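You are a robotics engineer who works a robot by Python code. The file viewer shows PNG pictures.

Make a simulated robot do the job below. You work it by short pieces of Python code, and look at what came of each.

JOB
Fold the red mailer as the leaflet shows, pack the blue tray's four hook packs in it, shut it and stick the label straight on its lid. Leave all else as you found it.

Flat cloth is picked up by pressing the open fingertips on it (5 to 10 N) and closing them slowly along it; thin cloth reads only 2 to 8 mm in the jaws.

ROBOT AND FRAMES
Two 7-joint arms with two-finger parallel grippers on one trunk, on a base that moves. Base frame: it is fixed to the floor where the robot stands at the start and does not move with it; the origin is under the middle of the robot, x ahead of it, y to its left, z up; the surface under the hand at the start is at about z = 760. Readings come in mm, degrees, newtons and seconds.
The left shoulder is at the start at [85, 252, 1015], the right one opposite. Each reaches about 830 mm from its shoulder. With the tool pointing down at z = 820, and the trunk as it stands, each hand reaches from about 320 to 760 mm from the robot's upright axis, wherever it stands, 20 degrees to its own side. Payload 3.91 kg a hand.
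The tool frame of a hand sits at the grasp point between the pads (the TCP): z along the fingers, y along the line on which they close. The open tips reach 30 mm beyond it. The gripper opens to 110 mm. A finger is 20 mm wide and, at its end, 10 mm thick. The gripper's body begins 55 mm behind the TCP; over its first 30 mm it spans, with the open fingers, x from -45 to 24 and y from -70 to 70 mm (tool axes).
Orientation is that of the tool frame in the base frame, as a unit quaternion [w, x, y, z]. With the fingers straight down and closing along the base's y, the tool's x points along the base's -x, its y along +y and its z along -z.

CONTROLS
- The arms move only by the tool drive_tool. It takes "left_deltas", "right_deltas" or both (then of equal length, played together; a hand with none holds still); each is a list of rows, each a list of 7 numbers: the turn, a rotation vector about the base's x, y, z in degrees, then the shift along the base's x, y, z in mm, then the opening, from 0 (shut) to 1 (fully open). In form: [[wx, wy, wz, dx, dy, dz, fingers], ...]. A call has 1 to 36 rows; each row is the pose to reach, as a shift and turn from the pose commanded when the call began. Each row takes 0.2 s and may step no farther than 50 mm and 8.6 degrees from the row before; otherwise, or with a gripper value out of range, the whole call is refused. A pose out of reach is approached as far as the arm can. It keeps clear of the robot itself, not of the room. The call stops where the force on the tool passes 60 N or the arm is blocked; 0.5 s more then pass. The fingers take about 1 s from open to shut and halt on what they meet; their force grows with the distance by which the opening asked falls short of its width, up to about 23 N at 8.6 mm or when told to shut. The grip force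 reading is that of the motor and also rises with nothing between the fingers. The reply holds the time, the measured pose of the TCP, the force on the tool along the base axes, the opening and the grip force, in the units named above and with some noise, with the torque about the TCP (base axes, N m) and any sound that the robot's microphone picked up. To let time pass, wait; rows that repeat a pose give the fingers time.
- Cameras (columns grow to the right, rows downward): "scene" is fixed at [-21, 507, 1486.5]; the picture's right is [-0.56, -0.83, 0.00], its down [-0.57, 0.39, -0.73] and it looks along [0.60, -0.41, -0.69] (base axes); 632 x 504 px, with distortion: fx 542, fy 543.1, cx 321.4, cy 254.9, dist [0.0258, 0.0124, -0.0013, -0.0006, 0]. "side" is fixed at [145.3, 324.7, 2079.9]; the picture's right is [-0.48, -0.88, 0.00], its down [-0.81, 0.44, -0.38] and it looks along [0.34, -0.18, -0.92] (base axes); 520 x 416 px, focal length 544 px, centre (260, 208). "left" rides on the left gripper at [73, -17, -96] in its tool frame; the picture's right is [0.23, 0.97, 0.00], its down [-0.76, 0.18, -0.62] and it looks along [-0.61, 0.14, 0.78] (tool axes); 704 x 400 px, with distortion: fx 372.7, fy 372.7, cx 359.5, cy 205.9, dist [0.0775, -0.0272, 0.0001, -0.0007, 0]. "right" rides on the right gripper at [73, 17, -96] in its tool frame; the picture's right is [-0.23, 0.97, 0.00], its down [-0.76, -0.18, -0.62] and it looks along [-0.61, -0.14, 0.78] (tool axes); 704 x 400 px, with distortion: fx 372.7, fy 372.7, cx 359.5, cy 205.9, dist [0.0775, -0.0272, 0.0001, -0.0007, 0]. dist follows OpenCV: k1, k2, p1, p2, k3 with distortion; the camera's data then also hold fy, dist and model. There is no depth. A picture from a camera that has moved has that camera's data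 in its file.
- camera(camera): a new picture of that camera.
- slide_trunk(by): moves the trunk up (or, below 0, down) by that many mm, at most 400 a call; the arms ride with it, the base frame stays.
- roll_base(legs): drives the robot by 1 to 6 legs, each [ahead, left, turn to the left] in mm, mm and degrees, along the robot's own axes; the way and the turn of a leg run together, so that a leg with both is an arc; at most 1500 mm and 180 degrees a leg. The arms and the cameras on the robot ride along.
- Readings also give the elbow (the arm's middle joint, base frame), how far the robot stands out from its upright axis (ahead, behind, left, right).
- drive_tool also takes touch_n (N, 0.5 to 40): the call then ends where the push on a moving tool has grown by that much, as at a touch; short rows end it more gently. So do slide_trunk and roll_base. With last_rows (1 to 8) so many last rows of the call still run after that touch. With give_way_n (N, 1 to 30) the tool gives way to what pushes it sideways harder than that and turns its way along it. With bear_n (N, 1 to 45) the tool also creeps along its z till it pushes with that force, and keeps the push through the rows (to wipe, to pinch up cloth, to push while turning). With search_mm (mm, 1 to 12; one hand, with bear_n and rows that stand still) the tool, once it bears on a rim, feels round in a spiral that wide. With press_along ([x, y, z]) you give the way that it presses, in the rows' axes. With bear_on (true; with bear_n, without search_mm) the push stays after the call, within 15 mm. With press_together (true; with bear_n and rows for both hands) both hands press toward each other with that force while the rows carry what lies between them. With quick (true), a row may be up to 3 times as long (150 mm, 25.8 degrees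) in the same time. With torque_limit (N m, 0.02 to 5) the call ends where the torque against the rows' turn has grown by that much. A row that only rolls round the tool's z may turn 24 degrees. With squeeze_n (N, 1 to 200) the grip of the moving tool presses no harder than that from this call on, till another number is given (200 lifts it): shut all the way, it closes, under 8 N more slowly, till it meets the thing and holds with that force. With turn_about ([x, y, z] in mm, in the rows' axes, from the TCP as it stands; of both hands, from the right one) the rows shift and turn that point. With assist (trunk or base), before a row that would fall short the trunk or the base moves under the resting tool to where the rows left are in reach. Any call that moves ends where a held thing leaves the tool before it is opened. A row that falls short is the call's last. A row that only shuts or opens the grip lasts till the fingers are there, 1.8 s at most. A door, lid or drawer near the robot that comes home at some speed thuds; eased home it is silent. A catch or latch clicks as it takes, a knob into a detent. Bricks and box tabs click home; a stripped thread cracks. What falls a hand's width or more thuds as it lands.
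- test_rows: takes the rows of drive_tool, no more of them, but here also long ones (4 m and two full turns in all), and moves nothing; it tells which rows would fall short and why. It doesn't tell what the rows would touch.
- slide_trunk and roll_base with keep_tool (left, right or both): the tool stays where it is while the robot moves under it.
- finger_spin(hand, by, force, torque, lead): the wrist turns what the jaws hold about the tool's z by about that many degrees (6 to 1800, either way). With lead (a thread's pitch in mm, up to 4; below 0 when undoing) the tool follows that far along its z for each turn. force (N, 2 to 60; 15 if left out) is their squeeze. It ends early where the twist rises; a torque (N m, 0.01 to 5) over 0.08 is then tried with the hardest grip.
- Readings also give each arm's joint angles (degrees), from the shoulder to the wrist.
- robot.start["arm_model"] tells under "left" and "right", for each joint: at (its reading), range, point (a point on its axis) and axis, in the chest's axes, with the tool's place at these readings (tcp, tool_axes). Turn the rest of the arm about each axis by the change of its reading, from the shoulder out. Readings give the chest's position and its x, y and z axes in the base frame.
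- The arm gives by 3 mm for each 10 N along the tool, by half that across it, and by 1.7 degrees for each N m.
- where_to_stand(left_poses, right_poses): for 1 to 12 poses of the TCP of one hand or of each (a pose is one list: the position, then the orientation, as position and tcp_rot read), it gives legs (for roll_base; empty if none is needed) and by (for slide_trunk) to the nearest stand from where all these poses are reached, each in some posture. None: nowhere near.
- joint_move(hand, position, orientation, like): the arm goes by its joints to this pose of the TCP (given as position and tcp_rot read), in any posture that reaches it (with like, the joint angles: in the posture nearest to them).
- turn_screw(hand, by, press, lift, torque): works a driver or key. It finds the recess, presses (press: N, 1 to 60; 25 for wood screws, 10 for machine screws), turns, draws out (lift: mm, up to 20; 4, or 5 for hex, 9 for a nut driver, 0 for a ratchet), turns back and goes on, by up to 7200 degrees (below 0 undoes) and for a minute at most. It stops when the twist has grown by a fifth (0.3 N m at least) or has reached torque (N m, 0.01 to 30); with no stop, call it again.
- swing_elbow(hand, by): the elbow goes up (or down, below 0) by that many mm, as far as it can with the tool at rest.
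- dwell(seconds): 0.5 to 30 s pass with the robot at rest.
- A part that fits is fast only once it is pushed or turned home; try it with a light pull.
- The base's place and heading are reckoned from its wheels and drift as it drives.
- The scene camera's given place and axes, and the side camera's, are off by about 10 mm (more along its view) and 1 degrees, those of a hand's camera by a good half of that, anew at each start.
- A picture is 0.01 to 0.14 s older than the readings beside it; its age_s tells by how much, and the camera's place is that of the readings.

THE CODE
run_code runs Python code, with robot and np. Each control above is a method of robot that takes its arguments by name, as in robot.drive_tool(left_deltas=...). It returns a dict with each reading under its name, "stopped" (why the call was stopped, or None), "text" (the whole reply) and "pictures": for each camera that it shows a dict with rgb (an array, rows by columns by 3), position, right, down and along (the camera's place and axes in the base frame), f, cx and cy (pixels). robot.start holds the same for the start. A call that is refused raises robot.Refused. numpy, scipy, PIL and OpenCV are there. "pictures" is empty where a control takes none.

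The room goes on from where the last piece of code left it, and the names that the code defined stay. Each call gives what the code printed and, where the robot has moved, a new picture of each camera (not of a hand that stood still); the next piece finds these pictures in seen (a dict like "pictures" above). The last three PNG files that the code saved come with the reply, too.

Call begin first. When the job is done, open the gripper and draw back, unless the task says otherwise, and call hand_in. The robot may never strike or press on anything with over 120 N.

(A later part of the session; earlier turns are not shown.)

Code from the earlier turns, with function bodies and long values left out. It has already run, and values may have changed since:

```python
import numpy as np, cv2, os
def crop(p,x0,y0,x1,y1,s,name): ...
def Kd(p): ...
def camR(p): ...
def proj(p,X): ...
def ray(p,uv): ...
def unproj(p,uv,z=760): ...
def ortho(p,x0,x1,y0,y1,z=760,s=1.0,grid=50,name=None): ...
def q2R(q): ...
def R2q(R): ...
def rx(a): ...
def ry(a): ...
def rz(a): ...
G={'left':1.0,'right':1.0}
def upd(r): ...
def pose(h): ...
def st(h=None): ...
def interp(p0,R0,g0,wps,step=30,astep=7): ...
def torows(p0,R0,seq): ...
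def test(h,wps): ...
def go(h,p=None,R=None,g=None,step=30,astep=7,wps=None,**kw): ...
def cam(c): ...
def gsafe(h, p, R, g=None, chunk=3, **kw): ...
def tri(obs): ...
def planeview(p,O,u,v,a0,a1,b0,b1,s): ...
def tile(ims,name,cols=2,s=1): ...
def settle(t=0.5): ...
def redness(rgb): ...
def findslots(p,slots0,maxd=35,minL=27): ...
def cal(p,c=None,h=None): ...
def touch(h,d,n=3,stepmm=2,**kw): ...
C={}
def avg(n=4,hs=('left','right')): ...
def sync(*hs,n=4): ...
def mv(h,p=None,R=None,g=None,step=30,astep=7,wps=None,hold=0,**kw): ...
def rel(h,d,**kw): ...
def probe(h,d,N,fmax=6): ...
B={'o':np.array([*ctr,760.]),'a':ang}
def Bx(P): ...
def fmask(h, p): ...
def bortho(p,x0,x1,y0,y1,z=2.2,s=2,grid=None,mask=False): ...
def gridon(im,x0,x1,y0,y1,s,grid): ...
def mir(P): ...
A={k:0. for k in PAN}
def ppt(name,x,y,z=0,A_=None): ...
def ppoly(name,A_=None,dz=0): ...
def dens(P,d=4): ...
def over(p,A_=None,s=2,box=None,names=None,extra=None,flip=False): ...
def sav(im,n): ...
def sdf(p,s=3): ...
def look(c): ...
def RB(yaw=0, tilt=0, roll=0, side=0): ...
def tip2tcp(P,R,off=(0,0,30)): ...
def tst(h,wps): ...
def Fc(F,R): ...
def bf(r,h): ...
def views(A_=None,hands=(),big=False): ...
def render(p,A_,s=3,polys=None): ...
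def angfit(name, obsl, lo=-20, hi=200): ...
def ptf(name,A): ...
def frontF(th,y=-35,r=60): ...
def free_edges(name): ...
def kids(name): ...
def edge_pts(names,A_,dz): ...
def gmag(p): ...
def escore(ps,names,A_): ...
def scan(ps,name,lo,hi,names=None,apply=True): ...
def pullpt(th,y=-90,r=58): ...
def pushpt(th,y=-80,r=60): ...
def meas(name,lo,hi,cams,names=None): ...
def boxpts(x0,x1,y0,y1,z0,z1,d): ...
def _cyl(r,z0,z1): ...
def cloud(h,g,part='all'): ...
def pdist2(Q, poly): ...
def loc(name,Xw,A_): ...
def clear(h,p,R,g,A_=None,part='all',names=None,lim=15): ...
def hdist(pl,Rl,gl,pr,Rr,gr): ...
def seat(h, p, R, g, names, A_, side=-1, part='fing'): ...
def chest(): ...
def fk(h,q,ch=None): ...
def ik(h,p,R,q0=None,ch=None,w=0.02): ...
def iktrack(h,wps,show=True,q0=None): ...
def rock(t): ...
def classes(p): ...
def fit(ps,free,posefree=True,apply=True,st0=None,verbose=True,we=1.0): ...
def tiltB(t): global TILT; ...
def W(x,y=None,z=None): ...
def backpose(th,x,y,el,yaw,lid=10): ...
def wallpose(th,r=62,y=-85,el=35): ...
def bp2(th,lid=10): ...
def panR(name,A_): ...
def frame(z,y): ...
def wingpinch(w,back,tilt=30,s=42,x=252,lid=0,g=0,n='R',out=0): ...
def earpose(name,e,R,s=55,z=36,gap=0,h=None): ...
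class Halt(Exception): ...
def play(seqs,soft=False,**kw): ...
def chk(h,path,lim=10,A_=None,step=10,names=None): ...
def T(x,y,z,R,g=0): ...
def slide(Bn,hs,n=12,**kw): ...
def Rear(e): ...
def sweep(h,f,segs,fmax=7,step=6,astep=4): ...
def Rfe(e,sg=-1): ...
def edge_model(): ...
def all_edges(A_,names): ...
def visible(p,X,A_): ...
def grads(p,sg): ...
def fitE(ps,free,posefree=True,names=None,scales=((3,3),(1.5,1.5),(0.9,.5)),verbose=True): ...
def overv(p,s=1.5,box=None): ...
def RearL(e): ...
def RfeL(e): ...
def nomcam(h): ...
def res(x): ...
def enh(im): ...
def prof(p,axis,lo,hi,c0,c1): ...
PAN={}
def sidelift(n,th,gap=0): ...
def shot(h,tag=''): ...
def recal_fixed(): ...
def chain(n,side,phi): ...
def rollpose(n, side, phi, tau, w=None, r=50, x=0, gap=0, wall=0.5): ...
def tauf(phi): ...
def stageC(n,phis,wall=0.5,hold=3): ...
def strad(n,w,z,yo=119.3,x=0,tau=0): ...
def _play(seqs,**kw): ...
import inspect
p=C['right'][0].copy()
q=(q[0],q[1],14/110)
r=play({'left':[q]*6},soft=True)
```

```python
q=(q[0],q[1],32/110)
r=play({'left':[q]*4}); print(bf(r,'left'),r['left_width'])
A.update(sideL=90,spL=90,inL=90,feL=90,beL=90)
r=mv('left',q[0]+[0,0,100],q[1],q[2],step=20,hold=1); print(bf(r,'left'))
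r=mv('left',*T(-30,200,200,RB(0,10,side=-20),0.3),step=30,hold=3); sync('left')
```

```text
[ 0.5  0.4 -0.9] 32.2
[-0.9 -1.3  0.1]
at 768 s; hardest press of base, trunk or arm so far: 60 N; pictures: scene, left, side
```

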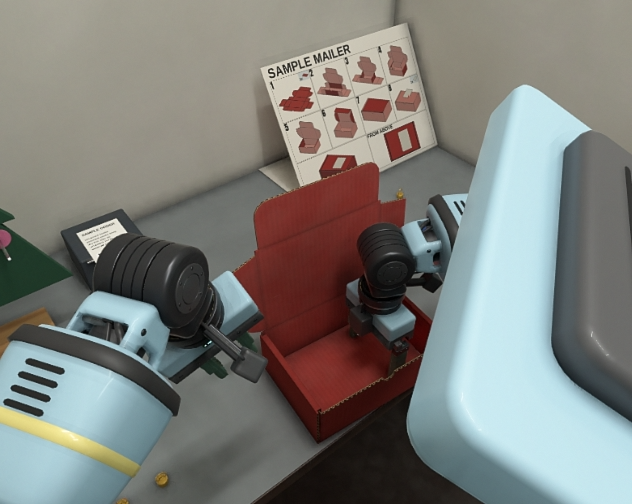

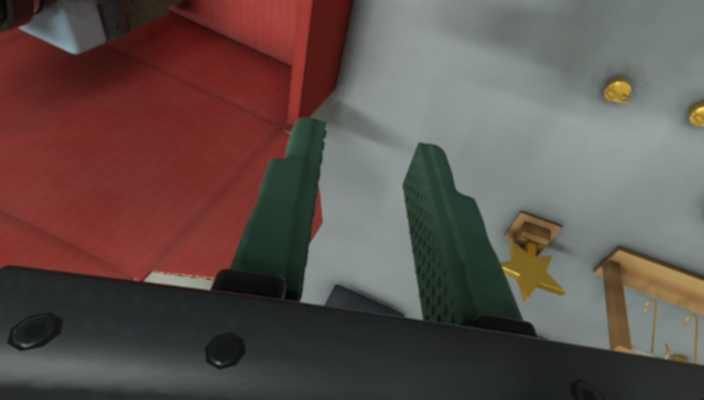

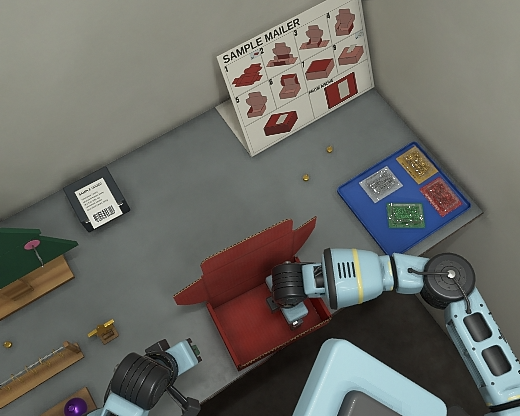

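```python
ps=[shot('left'),shot('scene'),shot('side')]
fitE(ps,['front','back','lid','tuck','wingL','wingR'])
for k in ('lid','tuck','wingL','front','back'): print(k,PAN[k][:3],np.round(np.array(PAN[k][3]),1).tolist() if len(PAN[k])>3 else '')
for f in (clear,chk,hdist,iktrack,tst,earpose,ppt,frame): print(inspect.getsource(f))
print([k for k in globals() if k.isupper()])
tile([overv(ps[0],1.4),overv(ps[1],2.5,(200,140,460,460))],'a.png',2,1)
```

```text
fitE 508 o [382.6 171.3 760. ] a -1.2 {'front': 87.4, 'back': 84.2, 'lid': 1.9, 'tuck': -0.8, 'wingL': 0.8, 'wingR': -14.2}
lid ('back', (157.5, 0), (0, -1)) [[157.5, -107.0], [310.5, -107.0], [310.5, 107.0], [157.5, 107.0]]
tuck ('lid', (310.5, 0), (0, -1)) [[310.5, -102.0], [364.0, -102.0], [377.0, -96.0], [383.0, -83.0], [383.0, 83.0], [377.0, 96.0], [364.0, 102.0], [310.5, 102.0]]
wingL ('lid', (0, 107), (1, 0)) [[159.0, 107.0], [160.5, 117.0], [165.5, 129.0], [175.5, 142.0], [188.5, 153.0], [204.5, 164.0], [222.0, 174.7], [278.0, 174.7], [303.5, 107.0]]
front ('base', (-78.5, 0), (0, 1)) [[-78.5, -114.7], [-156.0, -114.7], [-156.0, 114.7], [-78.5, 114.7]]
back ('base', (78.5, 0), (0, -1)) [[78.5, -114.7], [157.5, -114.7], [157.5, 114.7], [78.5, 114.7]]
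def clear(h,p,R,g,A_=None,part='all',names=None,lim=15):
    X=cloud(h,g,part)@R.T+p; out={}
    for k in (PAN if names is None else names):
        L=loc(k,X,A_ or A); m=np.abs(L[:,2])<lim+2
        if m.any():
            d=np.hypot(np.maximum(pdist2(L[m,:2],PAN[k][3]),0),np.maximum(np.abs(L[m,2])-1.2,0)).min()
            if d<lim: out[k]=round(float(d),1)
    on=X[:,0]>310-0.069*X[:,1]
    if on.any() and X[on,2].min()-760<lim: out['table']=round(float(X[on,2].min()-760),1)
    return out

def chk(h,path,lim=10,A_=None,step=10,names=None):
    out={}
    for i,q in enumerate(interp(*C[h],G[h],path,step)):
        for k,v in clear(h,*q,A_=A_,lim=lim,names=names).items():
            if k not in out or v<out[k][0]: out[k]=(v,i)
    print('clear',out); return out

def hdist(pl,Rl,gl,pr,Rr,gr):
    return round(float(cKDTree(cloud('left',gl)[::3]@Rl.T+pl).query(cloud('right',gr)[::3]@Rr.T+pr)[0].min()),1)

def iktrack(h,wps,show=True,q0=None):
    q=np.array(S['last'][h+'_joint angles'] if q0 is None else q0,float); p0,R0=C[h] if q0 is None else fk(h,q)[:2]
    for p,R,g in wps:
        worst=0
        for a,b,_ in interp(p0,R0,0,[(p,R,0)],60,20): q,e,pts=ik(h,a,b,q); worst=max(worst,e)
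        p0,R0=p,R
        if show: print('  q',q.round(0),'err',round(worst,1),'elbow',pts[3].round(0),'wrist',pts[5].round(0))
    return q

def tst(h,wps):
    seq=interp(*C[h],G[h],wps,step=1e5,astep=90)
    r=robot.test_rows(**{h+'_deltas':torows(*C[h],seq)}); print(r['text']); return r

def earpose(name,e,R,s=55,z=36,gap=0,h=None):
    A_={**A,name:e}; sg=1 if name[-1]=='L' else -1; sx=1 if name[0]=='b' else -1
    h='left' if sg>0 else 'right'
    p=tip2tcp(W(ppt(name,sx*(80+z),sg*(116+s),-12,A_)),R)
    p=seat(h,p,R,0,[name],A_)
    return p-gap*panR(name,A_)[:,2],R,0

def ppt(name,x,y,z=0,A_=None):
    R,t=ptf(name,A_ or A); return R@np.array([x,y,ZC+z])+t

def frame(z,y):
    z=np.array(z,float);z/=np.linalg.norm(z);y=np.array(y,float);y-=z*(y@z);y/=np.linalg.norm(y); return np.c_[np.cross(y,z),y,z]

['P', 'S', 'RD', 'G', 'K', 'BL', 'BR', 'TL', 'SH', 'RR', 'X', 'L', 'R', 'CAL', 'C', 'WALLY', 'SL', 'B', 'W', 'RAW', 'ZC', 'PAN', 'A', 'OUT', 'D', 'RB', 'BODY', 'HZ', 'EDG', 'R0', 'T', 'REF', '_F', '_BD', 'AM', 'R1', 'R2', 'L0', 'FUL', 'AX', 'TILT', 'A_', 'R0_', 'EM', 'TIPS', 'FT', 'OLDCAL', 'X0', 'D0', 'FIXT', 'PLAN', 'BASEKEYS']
at 768 s; hardest press of base, trunk or arm so far: 60 N; pictures: a.png
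```

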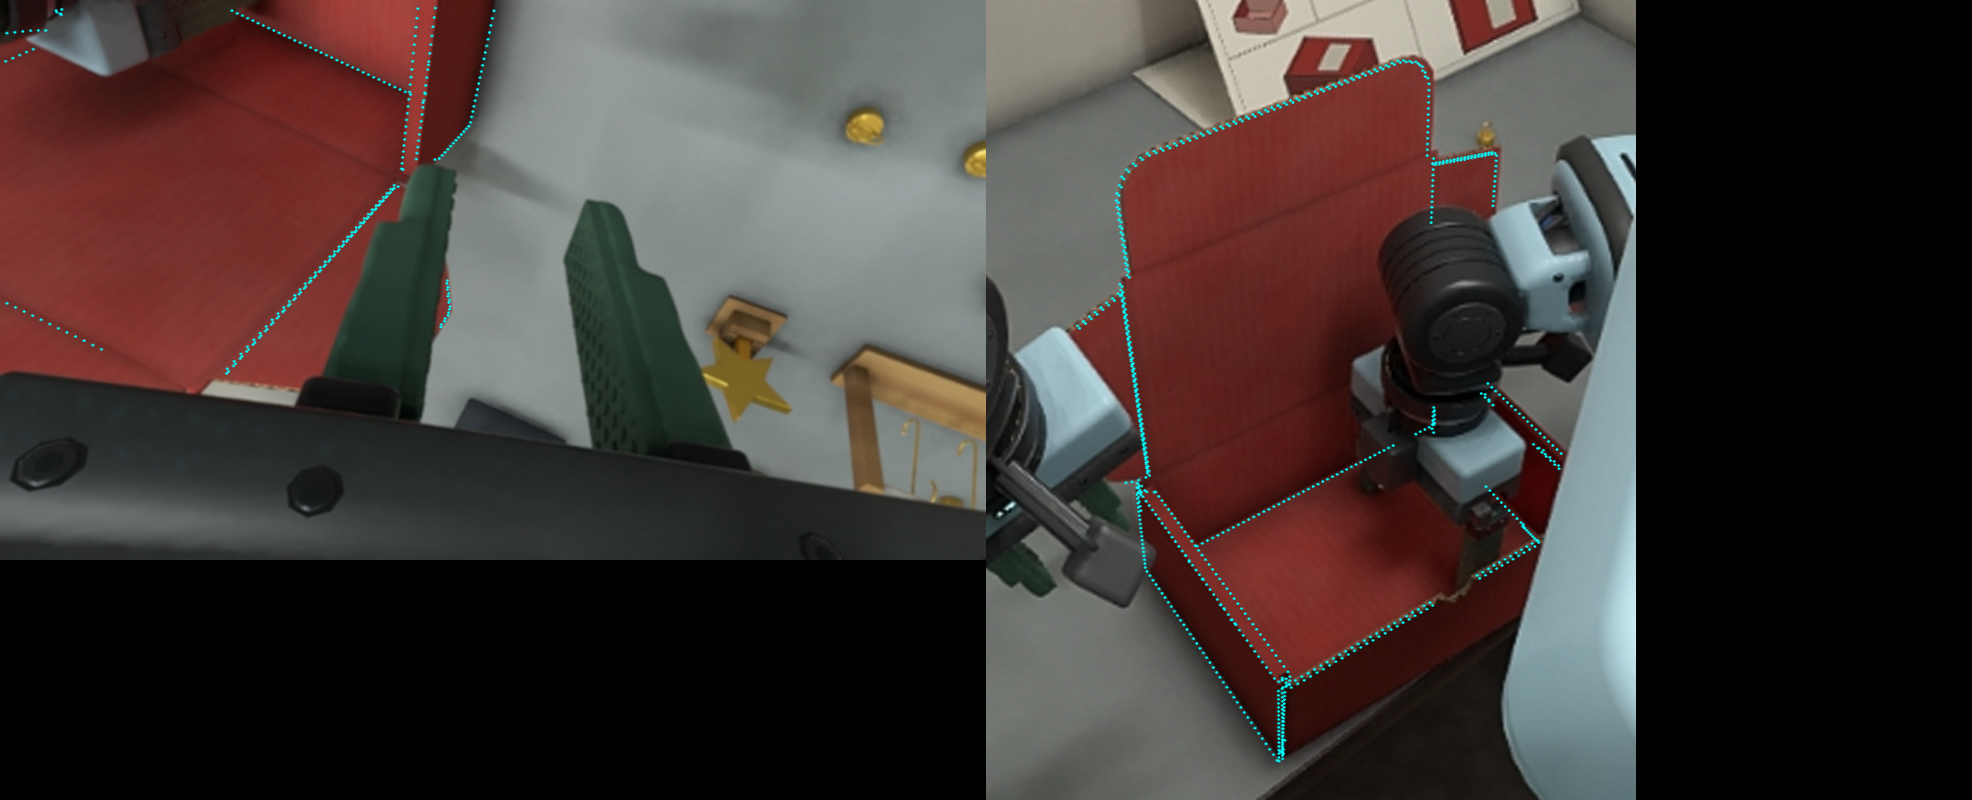

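```python
def wingpush(n,w,tau=55,s=50,x=250,gap=0,yaw=None):
    sg=1 if n=='L' else -1; h='left' if sg>0 else 'right'; A_={**A,'wing'+n:w}
    if yaw is None: yaw=np.interp(w,[0,60,135],[-4,0,20])
    R=RB(sg*yaw,side=-sg*tau)
    p=tip2tcp(W(ppt('wing'+n,x,sg*(107+s),-14,A_)),R)
    p=seat(h,p,R,0,['wing'+n],A_)
    return p-gap*(rz(B['a'])@panR('wing'+n,A_)[:,2] if False else panR('wing'+n,A_)[:,2]),R,0
for w in (0,20,45,70,90,110,135,142):
    q=wingpush('L',w); print(w,Bx(q[0]+q[1][:,2]*30).round(0),clear('left',*q,A_={**A,'wingL':w}),hdist(*q,*C['right'],G['right']))
q0=wingpush('L',0,gap=12); pre=(q0[0]-q0[1][:,2]*60,q0[1],0)
path=[T(20,260,215,RB(0,side=-45),0),pre,q0]
chk('left',path); iktrack('left',path+[wingpush('L',w) for w in (45,90,135)])
```

```text
0 [105. 157. 171.] {'wingL': 0.0} 166.8
20 [ 88. 158. 172.] {'wingL': 0.0} 161.1
45 [ 66. 151. 174.] {'wingL': 0.0} 146.7
70 [ 49. 134. 175.] {'wingL': 0.0} 125.3
90 [ 43. 115. 175.] {'wingL': 0.0} 105.0
110 [ 43.  97. 175.] {'wingL': 0.0} 87.2
135 [ 50.  79. 175.] {'wingL': 0.0} 71.2
142 [ 53.  74. 175.] {'wingL': 0.0} 67.8
clear {}
  q [121.  51. -69.  73. 125. -90.  26.] err 0.0 elbow [ 126.  661. 1038.] wrist [ 411.  586. 1131.]
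  q [ 127.   17.  -69.   11.  125. -103.   -1.] err 1.8 elbow [ 220.  491. 1064.] wrist [ 521.  554. 1091.]
  q [120.  22. -69.  33. 126. -92.   8.] err 0.0 elbow [ 213.  523. 1026.] wrist [ 519.  505. 1057.]
  q [115.  37. -68.  66. 127. -79.  23.] err 0.0 elbow [ 173.  603. 1003.] wrist [ 459.  501. 1060.]
  q [113.  43. -70.  85. 121. -63.  40.] err 0.0 elbow [ 153.  630. 1000.] wrist [ 406.  465. 1062.]
  q [116.  43. -74.  94. 108. -50.  61.] err 0.0 elbow [ 155.  628. 1007.] wrist [ 376.  420. 1061.]
at 768 s; hardest press of base, trunk or arm so far: 60 N; pictures: none, as the robot has not moved
```

```python
yw=lambda w:np.interp(w,[0,60,135],[7,7,20])
wp=lambda w,gap=0,n='L':wingpush(n,w,s=np.interp(w,[0,60,135],[56,54,50]),yaw=yw(w),gap=gap)
q0=wp(0,9); pre=(q0[0]-q0[1][:,2]*50,q0[1],0)
path=[T(20,260,215,RB(0,side=-45),0),pre,q0]
chk('left',path); iktrack('left',path)
mv('left',wps=path,step=20,hold=2); sync('left')
sweep('left',wp,([0,10,20,30],[45,60,75,90]),step=8,astep=3,fmax=8)
```

```text
clear {'wingL': (9.5, 25)}
  q [121.  51. -69.  73. 125. -90.  26.] err 0.0 elbow [ 126.  661. 1038.] wrist [ 411.  586. 1131.]
  q [119.  36. -68.  52. 126. -82.  22.] err 0.0 elbow [ 180.  594. 1024.] wrist [ 480.  552. 1085.]
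  q [116.  33. -68.  55. 125. -77.  23.] err 0.0 elbow [ 187.  580. 1009.] wrist [ 484.  511. 1057.]
30 F [ 0.2  0.2 -0.2] other [-0.5  0.9 17.9] Tz 0.05 out 380.0
90 F [1.8 9.3 1.3] other [-1.6 -1.9 18.5] Tz -0.06 out 380.0
Traceback (most recent call last):
  File "code97", line 7, in <module>
    sweep('left',wp,([0,10,20,30],[45,60,75,90]),step=8,astep=3,fmax=8)
    ~~~~~^^^^^^^^^^^^^^^^^^^^^^^^^^^^^^^^^^^^^^^^^^^^^^^^^^^^^^^^^^^^^^
  File "code55", line 10, in sweep
    if np.linalg.norm(r[h+'_force'])>fmax: raise Halt('force')
                                           ^^^^^^^^^^^^^^^^^^^
Halt: force
at 780 s; hardest press of base, trunk or arm so far: 60 N; pictures: scene, left, side
```

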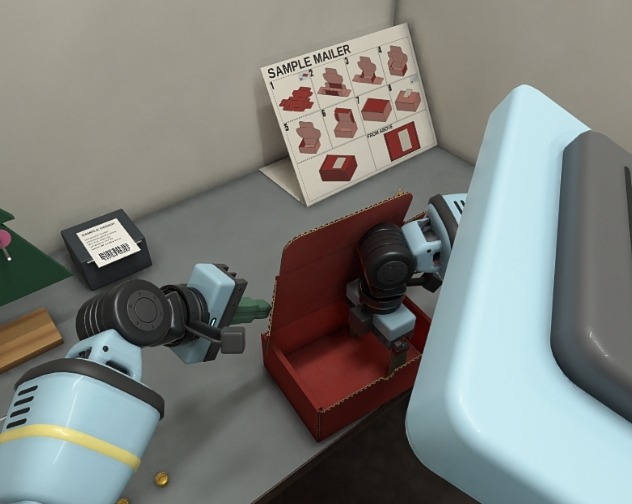

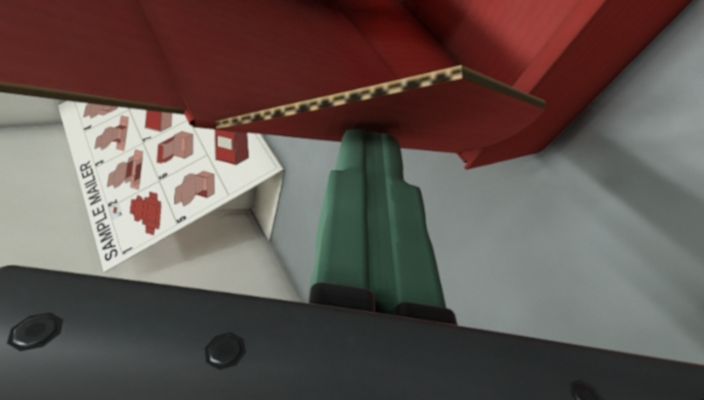

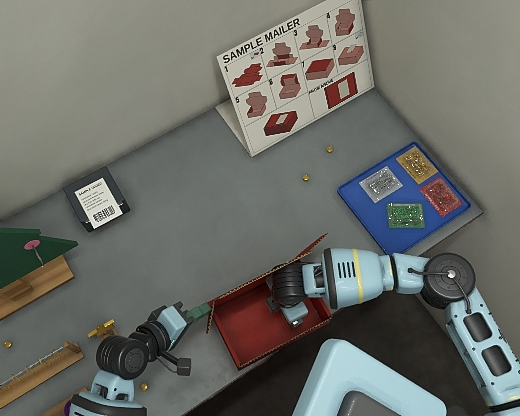

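```python
p,R_=C['left']
r=mv('left',wps=[(p+[-3,15,5],R_,0),(p+[-5,40,15],R_,0),(p+[0,80,40],R_,0)],step=8,hold=3); print(bf(r,'left'),bf(r,'right'))
A.update(wingL=60,lid=5)
ps=[shot('left'),shot('scene'),shot('side')]
fitE(ps,['back','lid','tuck','wingL','wingR'])
tile([overv(ps[0],1.4),overv(ps[1],2.5,(200,140,460,460))],'a.png',2,1)
```

```text
[-0.8  0.3 -0.5] [-2.9 -0.8 18.4]
fitE 493 o [380.8 171.  760. ] a -1.6 {'back': 86.6, 'lid': 7.2, 'tuck': -2.2, 'wingL': 63.8, 'wingR': -15.5}
at 783 s; hardest press of base, trunk or arm so far: 60 N; pictures: scene, left, side, a.png
```

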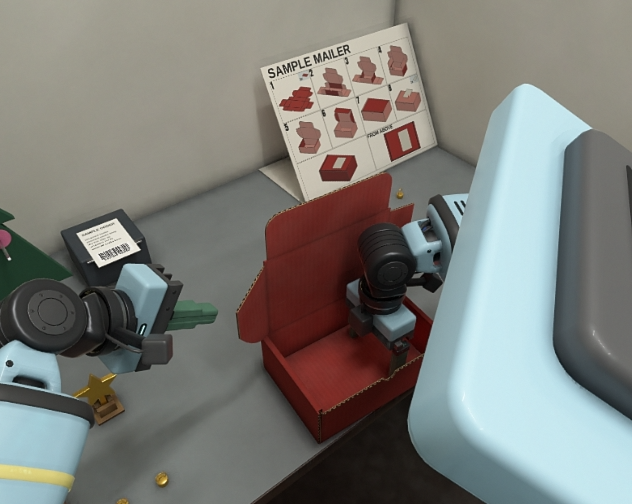

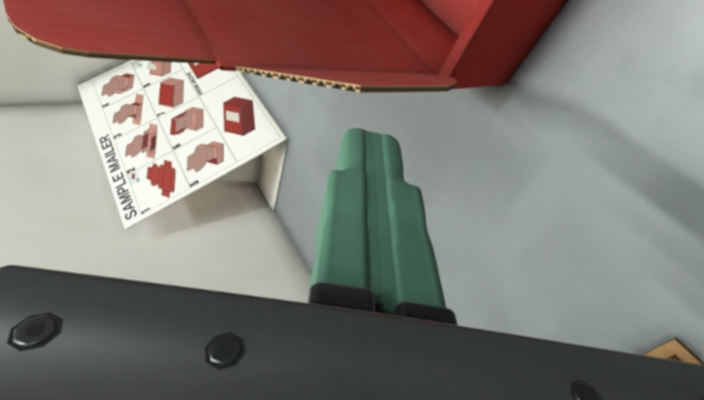

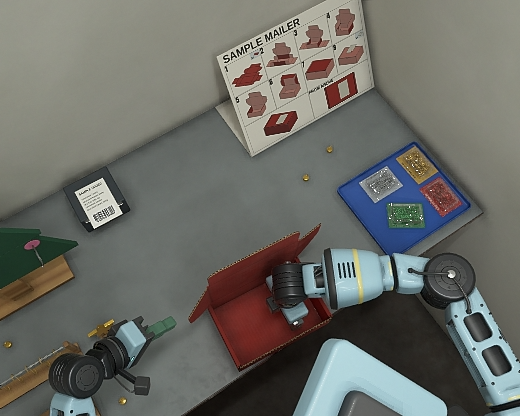

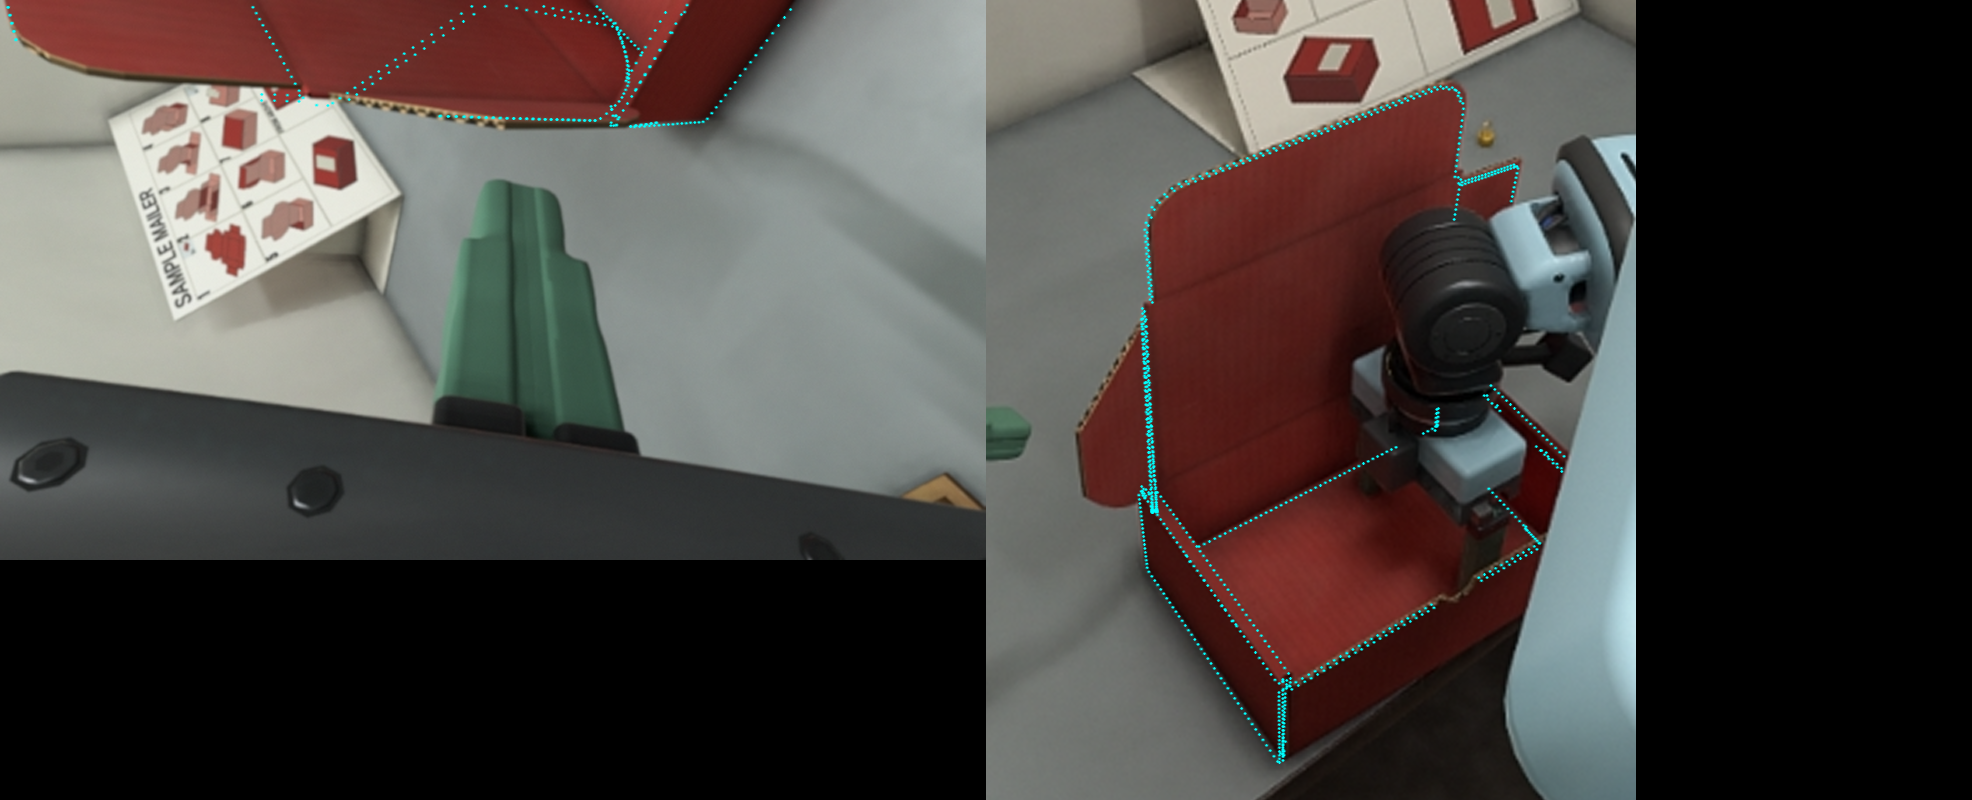

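```python
A.update(wingL=30)
fitE(ps,['back','lid','tuck','wingL','wingR'])
tile([overv(ps[0],1.4),overv(ps[1],2.5,(200,140,460,460))],'a.png',2,1)
X=cloud('left',0,'fing'); m=X[:,2]>27; print(X[m].min(0),X[m].max(0))
def wstate(n,w,tot): return {**A,'wing'+n:w,'lid':tot-A['back']}
def wpush(n,w,tot,gap=0,s=57,x=250,tau=55):
    sg=1 if n=='L' else -1; h='left' if sg>0 else 'right'; A_=wstate(n,w,tot)
    R=RB(sg*(w/3+10),side=-sg*tau); nr=panR('wing'+n,A_)[:,2]
    X=cloud(h,0,'fing'); X=X[X[:,2]>26]; c=X[np.argmax(X@(R.T@nr))]
    p=W(ppt('wing'+n,x,sg*(107+s),-1.2,A_))-R@c
    return p-gap*nr,R,0
tot0=A['back']+A['lid']
WP=[(A['wingL'],tot0),(45,tot0),(60,tot0-1),(75,89),(90,85),(105,80),(120,75),(134,70)]
for w,t in WP:
    q=wpush('L',w,t); A_=wstate('L',w,t); print(w,t,Bx(q[0]+q[1][:,2]*30).round(0),'seat',np.round((seat('left',*q,['wingL'],A_)-q[0])@panR('wingL',A_)[:,2],1),clear('left',*q,A_=A_),hdist(*q,*C['right'],G['right']))
q0=wpush('L',*WP[0],gap=10); path=[(q0[0]-q0[1][:,2]*25+[10,10,0],q0[1],0),q0]
chk('left',path); iktrack('left',path+[wpush('L',*a) for a in WP[2::2]+WP[-1:]])
```

```text
fitE 499 o [380.8 171.  760. ] a -1.5 {'back': 86.1, 'lid': 7.8, 'tuck': -2.2, 'wingL': 32.2, 'wingR': -14.8}
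[-10.   -10.    28.46] [10. 10. 30.]
32.25 93.8625 [ 56. 165. 162.] seat 0.0 {'wingL': 0.0} 153.9
45 93.8625 [ 45. 158. 161.] seat -0.0 {'wingL': 0.0} 144.4
60 92.8625 [ 36. 147. 162.] seat 0.0 {'wingL': 0.0} 131.5
75 89 [ 36. 133. 165.] seat -0.0 {'wingL': 0.0} 117.8
90 85 [ 39. 119. 169.] seat -0.0 {'wingL': 0.0} 104.2
105 80 [ 48. 105. 173.] seat 0.0 {'wingL': 0.0} 92.4
120 75 [ 62.  91. 174.] seat 0.0 {'wingL': 0.0} 68.0
134 70 [ 77.  80. 173.] seat -0.0 {'wingL': 0.0} 42.8
clear {}
  q [116.  52. -74.  85. 123. -58.  42.] err 0.0 elbow [ 117.  668. 1016.] wrist [ 393.  539. 1063.]
  q [115.  51. -76.  87. 120. -54.  45.] err 0.0 elbow [ 124.  661. 1011.] wrist [ 390.  509. 1049.]
  q [118.  55. -80. 103. 105. -43.  69.] err 0.0 elbow [ 105.  679. 1019.] wrist [ 335.  475. 1048.]
  q [119.  53. -81. 110.  83. -41.  98.] err 0.0 elbow [ 117.  668. 1024.] wrist [ 311.  430. 1055.]
  q [119.  45. -80. 109.  65. -47. 120.] err 0.0 elbow [ 146.  638. 1021.] wrist [ 310.  380. 1060.]
  q [119.  41. -80. 107.  58. -50. 128.] err 0.0 elbow [ 161.  620. 1019.] wrist [ 316.  357. 1059.]
at 783 s; hardest press of base, trunk or arm so far: 60 N; pictures: a.png
```

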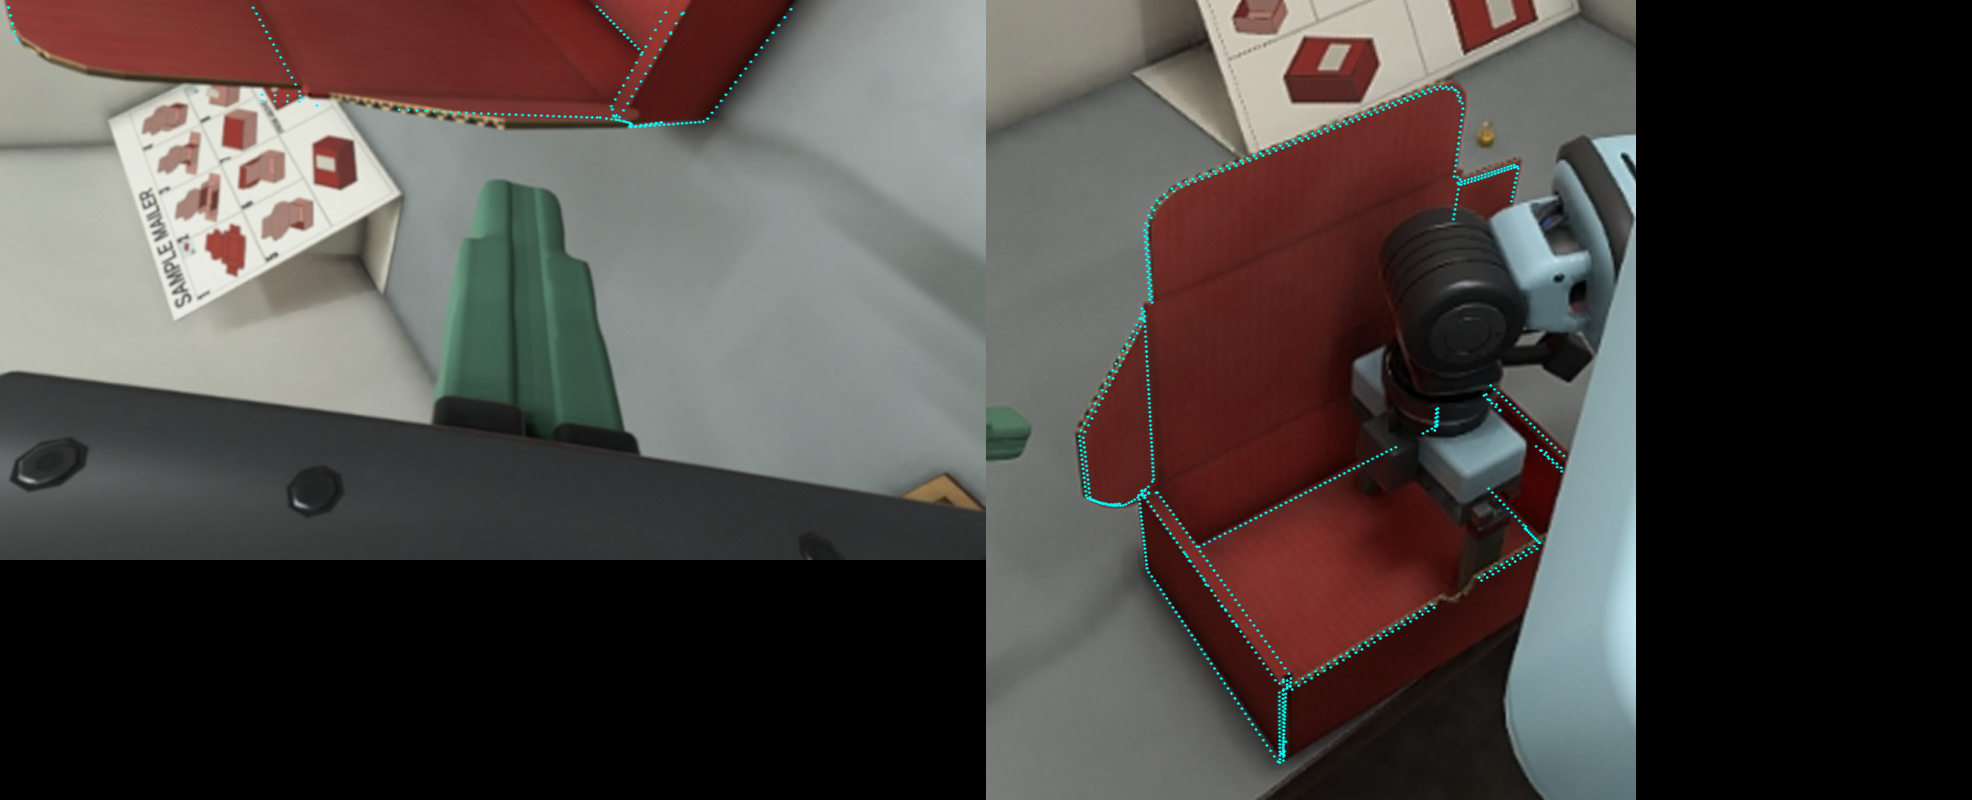

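```python
mv('left',wps=path,step=15,hold=2); sync('left')
sweep('left',lambda a:wpush('L',*a),(WP[:3],WP[3:5]),step=6,astep=3,fmax=6)
```

```text
(60, 92.8625) F [ 2.   1.8 -0.2] other [-1.6 -0.6 17.6] Tz 0.16 out 380.0
(90, 85) F [-0.2  1.1 -0.6] other [-1.2 -0.8 17.6] Tz 0.18 out 380.0
at 792 s; hardest press of base, trunk or arm so far: 60 N; pictures: scene, left, side
```

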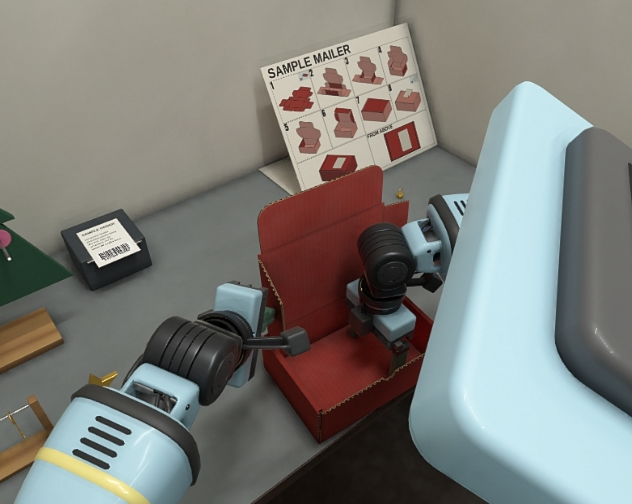

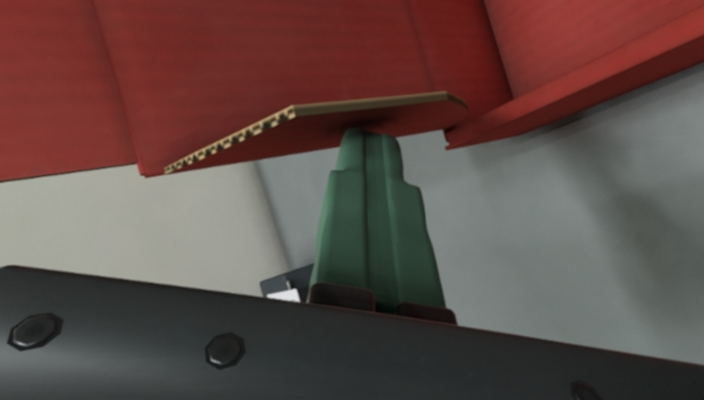

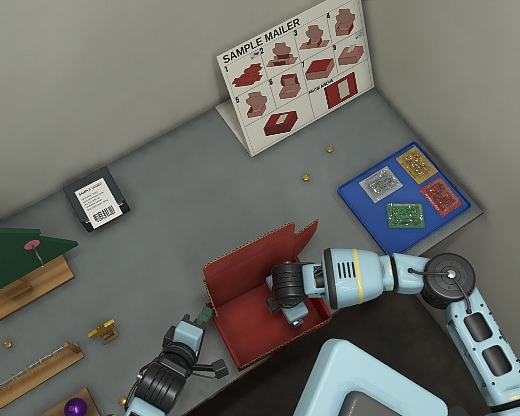

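```python
sweep('left',lambda a:wpush('L',*a),(WP[5:6],WP[6:8]),step=5,astep=3,fmax=6)
A.update(wstate('L',134,70))
ps=[shot('left'),shot('scene'),shot('side')]
fitE(ps,['back','lid','tuck','wingL','wingR'])
tile([overv(ps[0],1.4),overv(ps[1],2.5,(200,140,460,460))],'a.png',2,1)
```

```text
(105, 80) F [ 0.1  1.9 -0.5] other [-1.1 -0.7 18.5] Tz 0.08 out 381.0
(134, 70) F [-1.   4.  -1.5] other [-0.6 -1.4 17.6] Tz -0.07 out 381.0
fitE 519 o [382.6 169.3 760. ] a -0.8 {'back': 83.7, 'lid': -6.6, 'tuck': -2.5, 'wingL': 143.8, 'wingR': -12.2}
at 796 s; hardest press of base, trunk or arm so far: 60 N; pictures: scene, left, side, a.png
```

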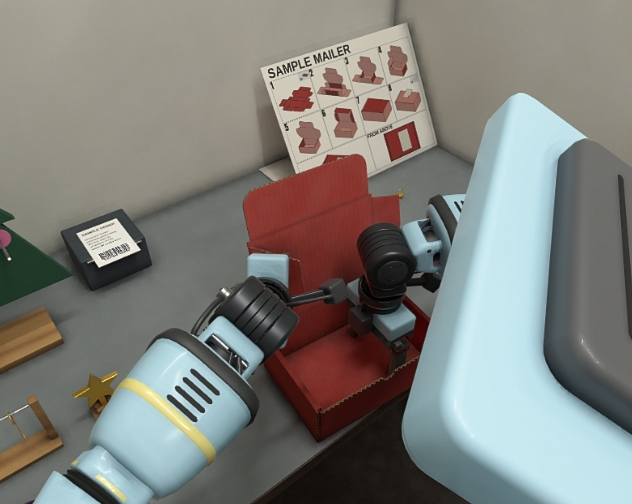

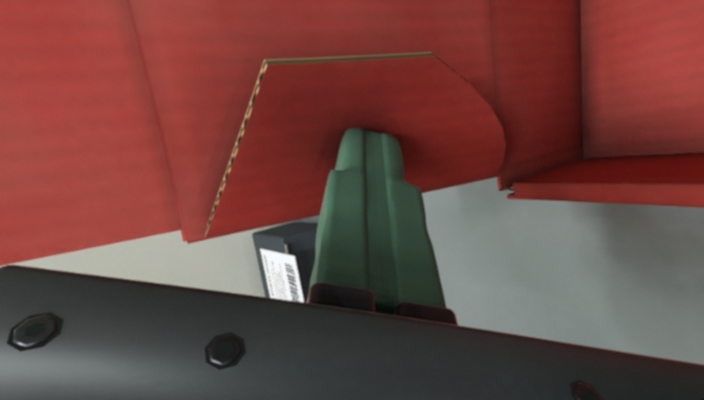

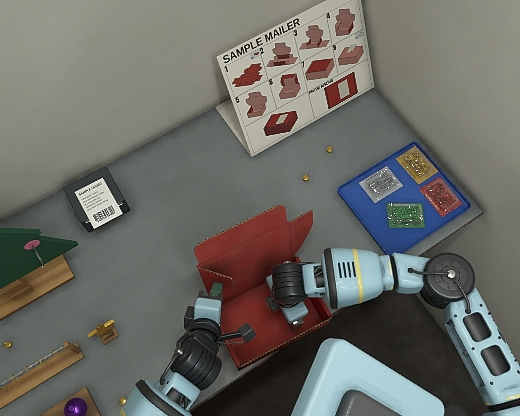

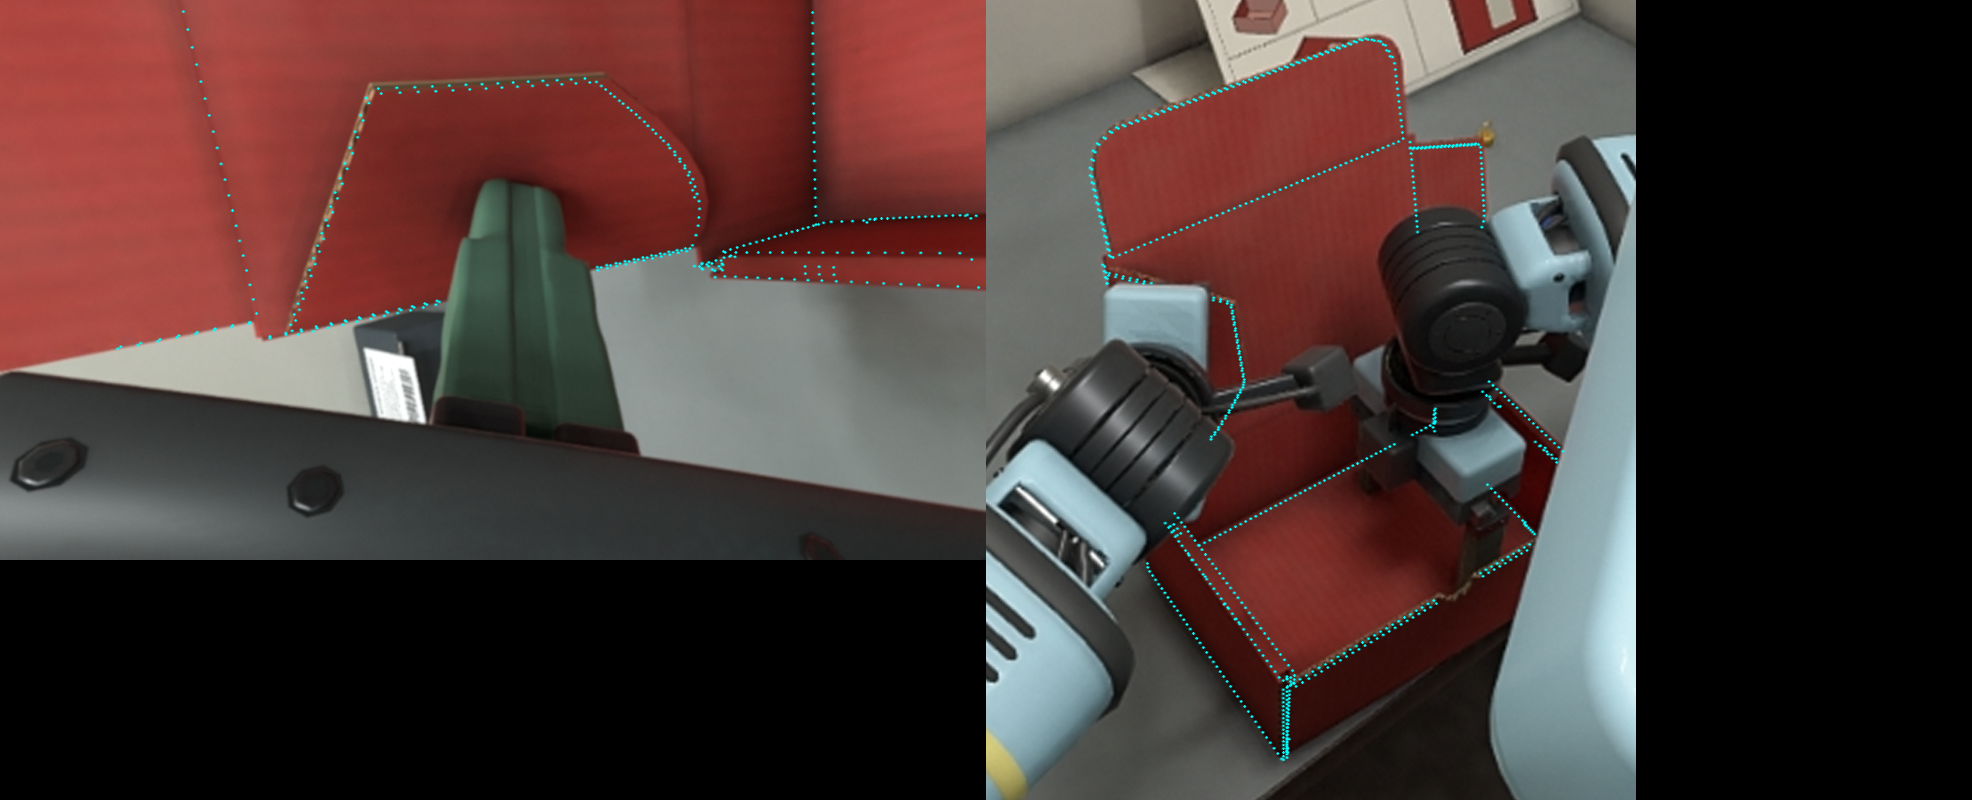

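```python
mv('left',wps=[wpush('L',120,76),wpush('L',105,82),wpush('L',90,86,gap=3),wpush('L',80,88,gap=20)],step=8,astep=4,hold=3)
A.update(wstate('L',103,86))
ps=[shot('left'),shot('scene'),shot('side')]
fitE(ps,['back','lid','tuck','wingL','wingR'])
tile([overv(ps[0],1.4),overv(ps[1],2.5,(200,140,460,460))],'a.png',2,1)
```

```text
fitE 615 o [382.6 169.3 760. ] a -1.7 {'back': 86.4, 'lid': -2.1, 'tuck': -3.8, 'wingL': 99.8, 'wingR': -19.0}
at 800 s; hardest press of base, trunk or arm so far: 60 N; pictures: scene, left, side, a.png
```

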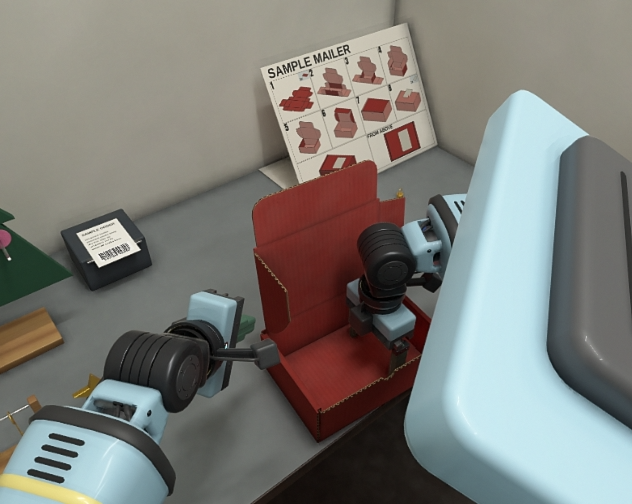

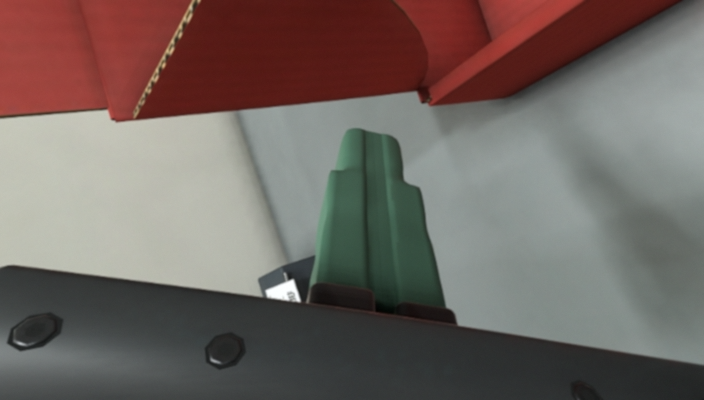

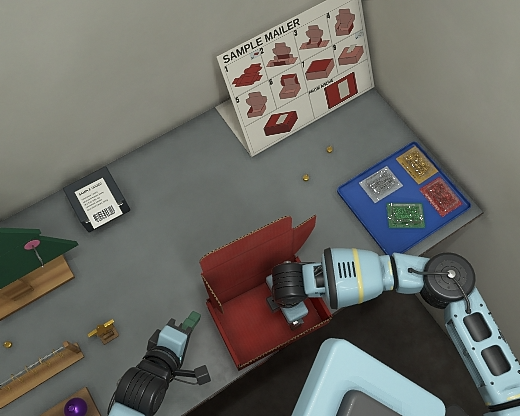

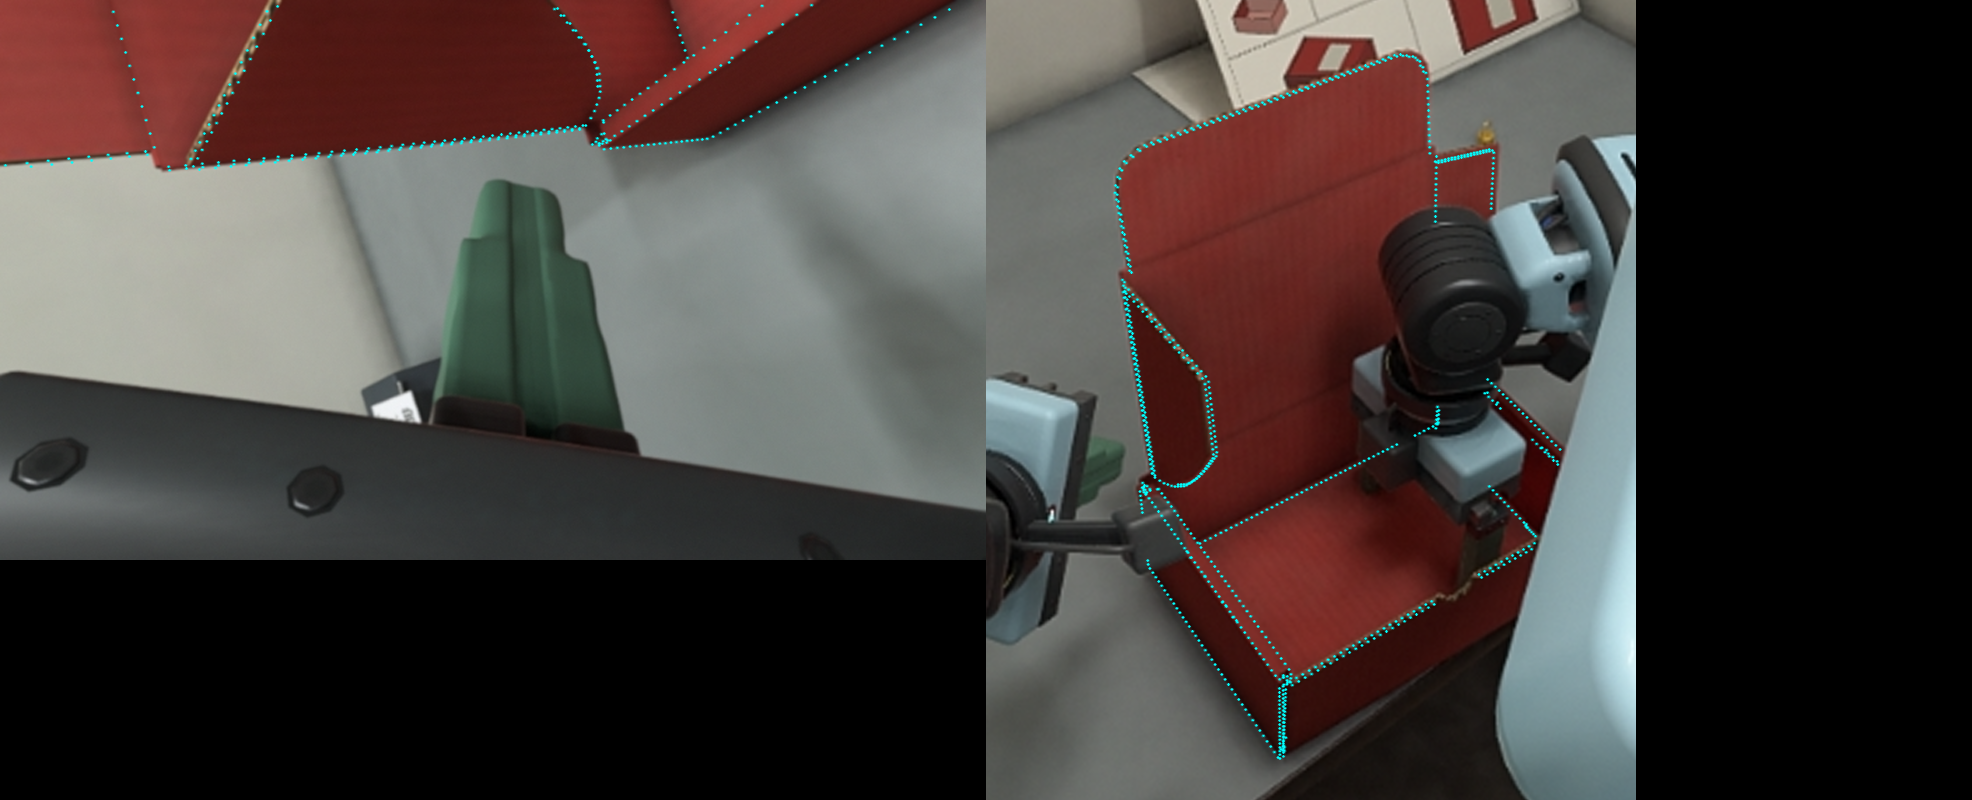

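```python
path=[T(-90,220,200,RB(0,side=-15),0.5)]; chk('left',path); mv('left',wps=path,step=25); 
p,R_=C['right']; mv('right',p+[0,0,14],R_,G['right'],step=4,hold=1); sync('right'); p,R_=C['right']
path=[(p+[-3,0,20],R_,0.7),(p+[-10,0,110],R_,0.7),T(-90,-170,200,RB(0,side=15),0.5)]; chk('right',path); iktrack('right',path)
mv('right',wps=path,step=25,hold=2); sync('right'); sync('left')
r=robot.roll_base(legs=[[80,0,0]]); upd(r); sync('left'); sync('right'); print(r['text'][:900])
```

```text
clear {}
clear {}
  q [125.  16. -96.  83.  92. -85. -22.] err 0.0 elbow [ 229. -146. 1033.] wrist [ 377.  123. 1006.]
  q [133.  17. -91.  83.  98. -92. -22.] err 0.0 elbow [ 224. -148. 1079.] wrist [ 370.  123. 1096.]
  q [144.  49. -89. 111. 114. -86.  66.] err 0.0 elbow [ 130. -314. 1110.] wrist [ 286.  -55. 1172.]
time: 814.9
left_position: [379.2, 402.8, 986.4]
left_tcp_rot: [-0.003, 0.012, 0.991, -0.132]
left_force: [-0.5, 0.6, -0.4]
left_wrist_torque: [0.01, -0.02, -0.01]
left_width: 55.2
left_finger_force: 0.1
left_joint angles: [140.7, 54.7, -87.4, 107.4, 113.6, -90.5, 53.7]
left_elbow: [182.3, 675.6, 1097.8]
right_position: [369.7, -3.5, 990.3]
right_tcp_rot: [0.003, 0.012, 0.991, 0.13]
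right_force: [0.0, 0.2, 0.3]
right_wrist_torque: [0.0, 0.0, 0.02]
right_width: 54.9
right_finger_force: 0.1
right_joint angles: [141.7, 48.8, -87.2, 111.2, 112.7, -86.8, 66.6]
right_elbow: [213.1, -311.5, 1109.6]
trunk travel left (down, up): [-294.0, 220.0]
robot x, y, heading: [-104.4, 164.9, 0.3]
stands out: [538.0, 316.0, 575.0, 549.0]
chest position: [-37.2, 168.7, 1043.9]
chest axes: [[0.8294, 0.0063, -0.5586], [-0.0076, 1.0, 0.0], [0.5586, 0.0043, 0.8294]]
hardest press of base, trunk or arm so far: 60
at 819 s; hardest press of base, trunk or arm so far: 60 N; pictures: scene, right, left, side
```

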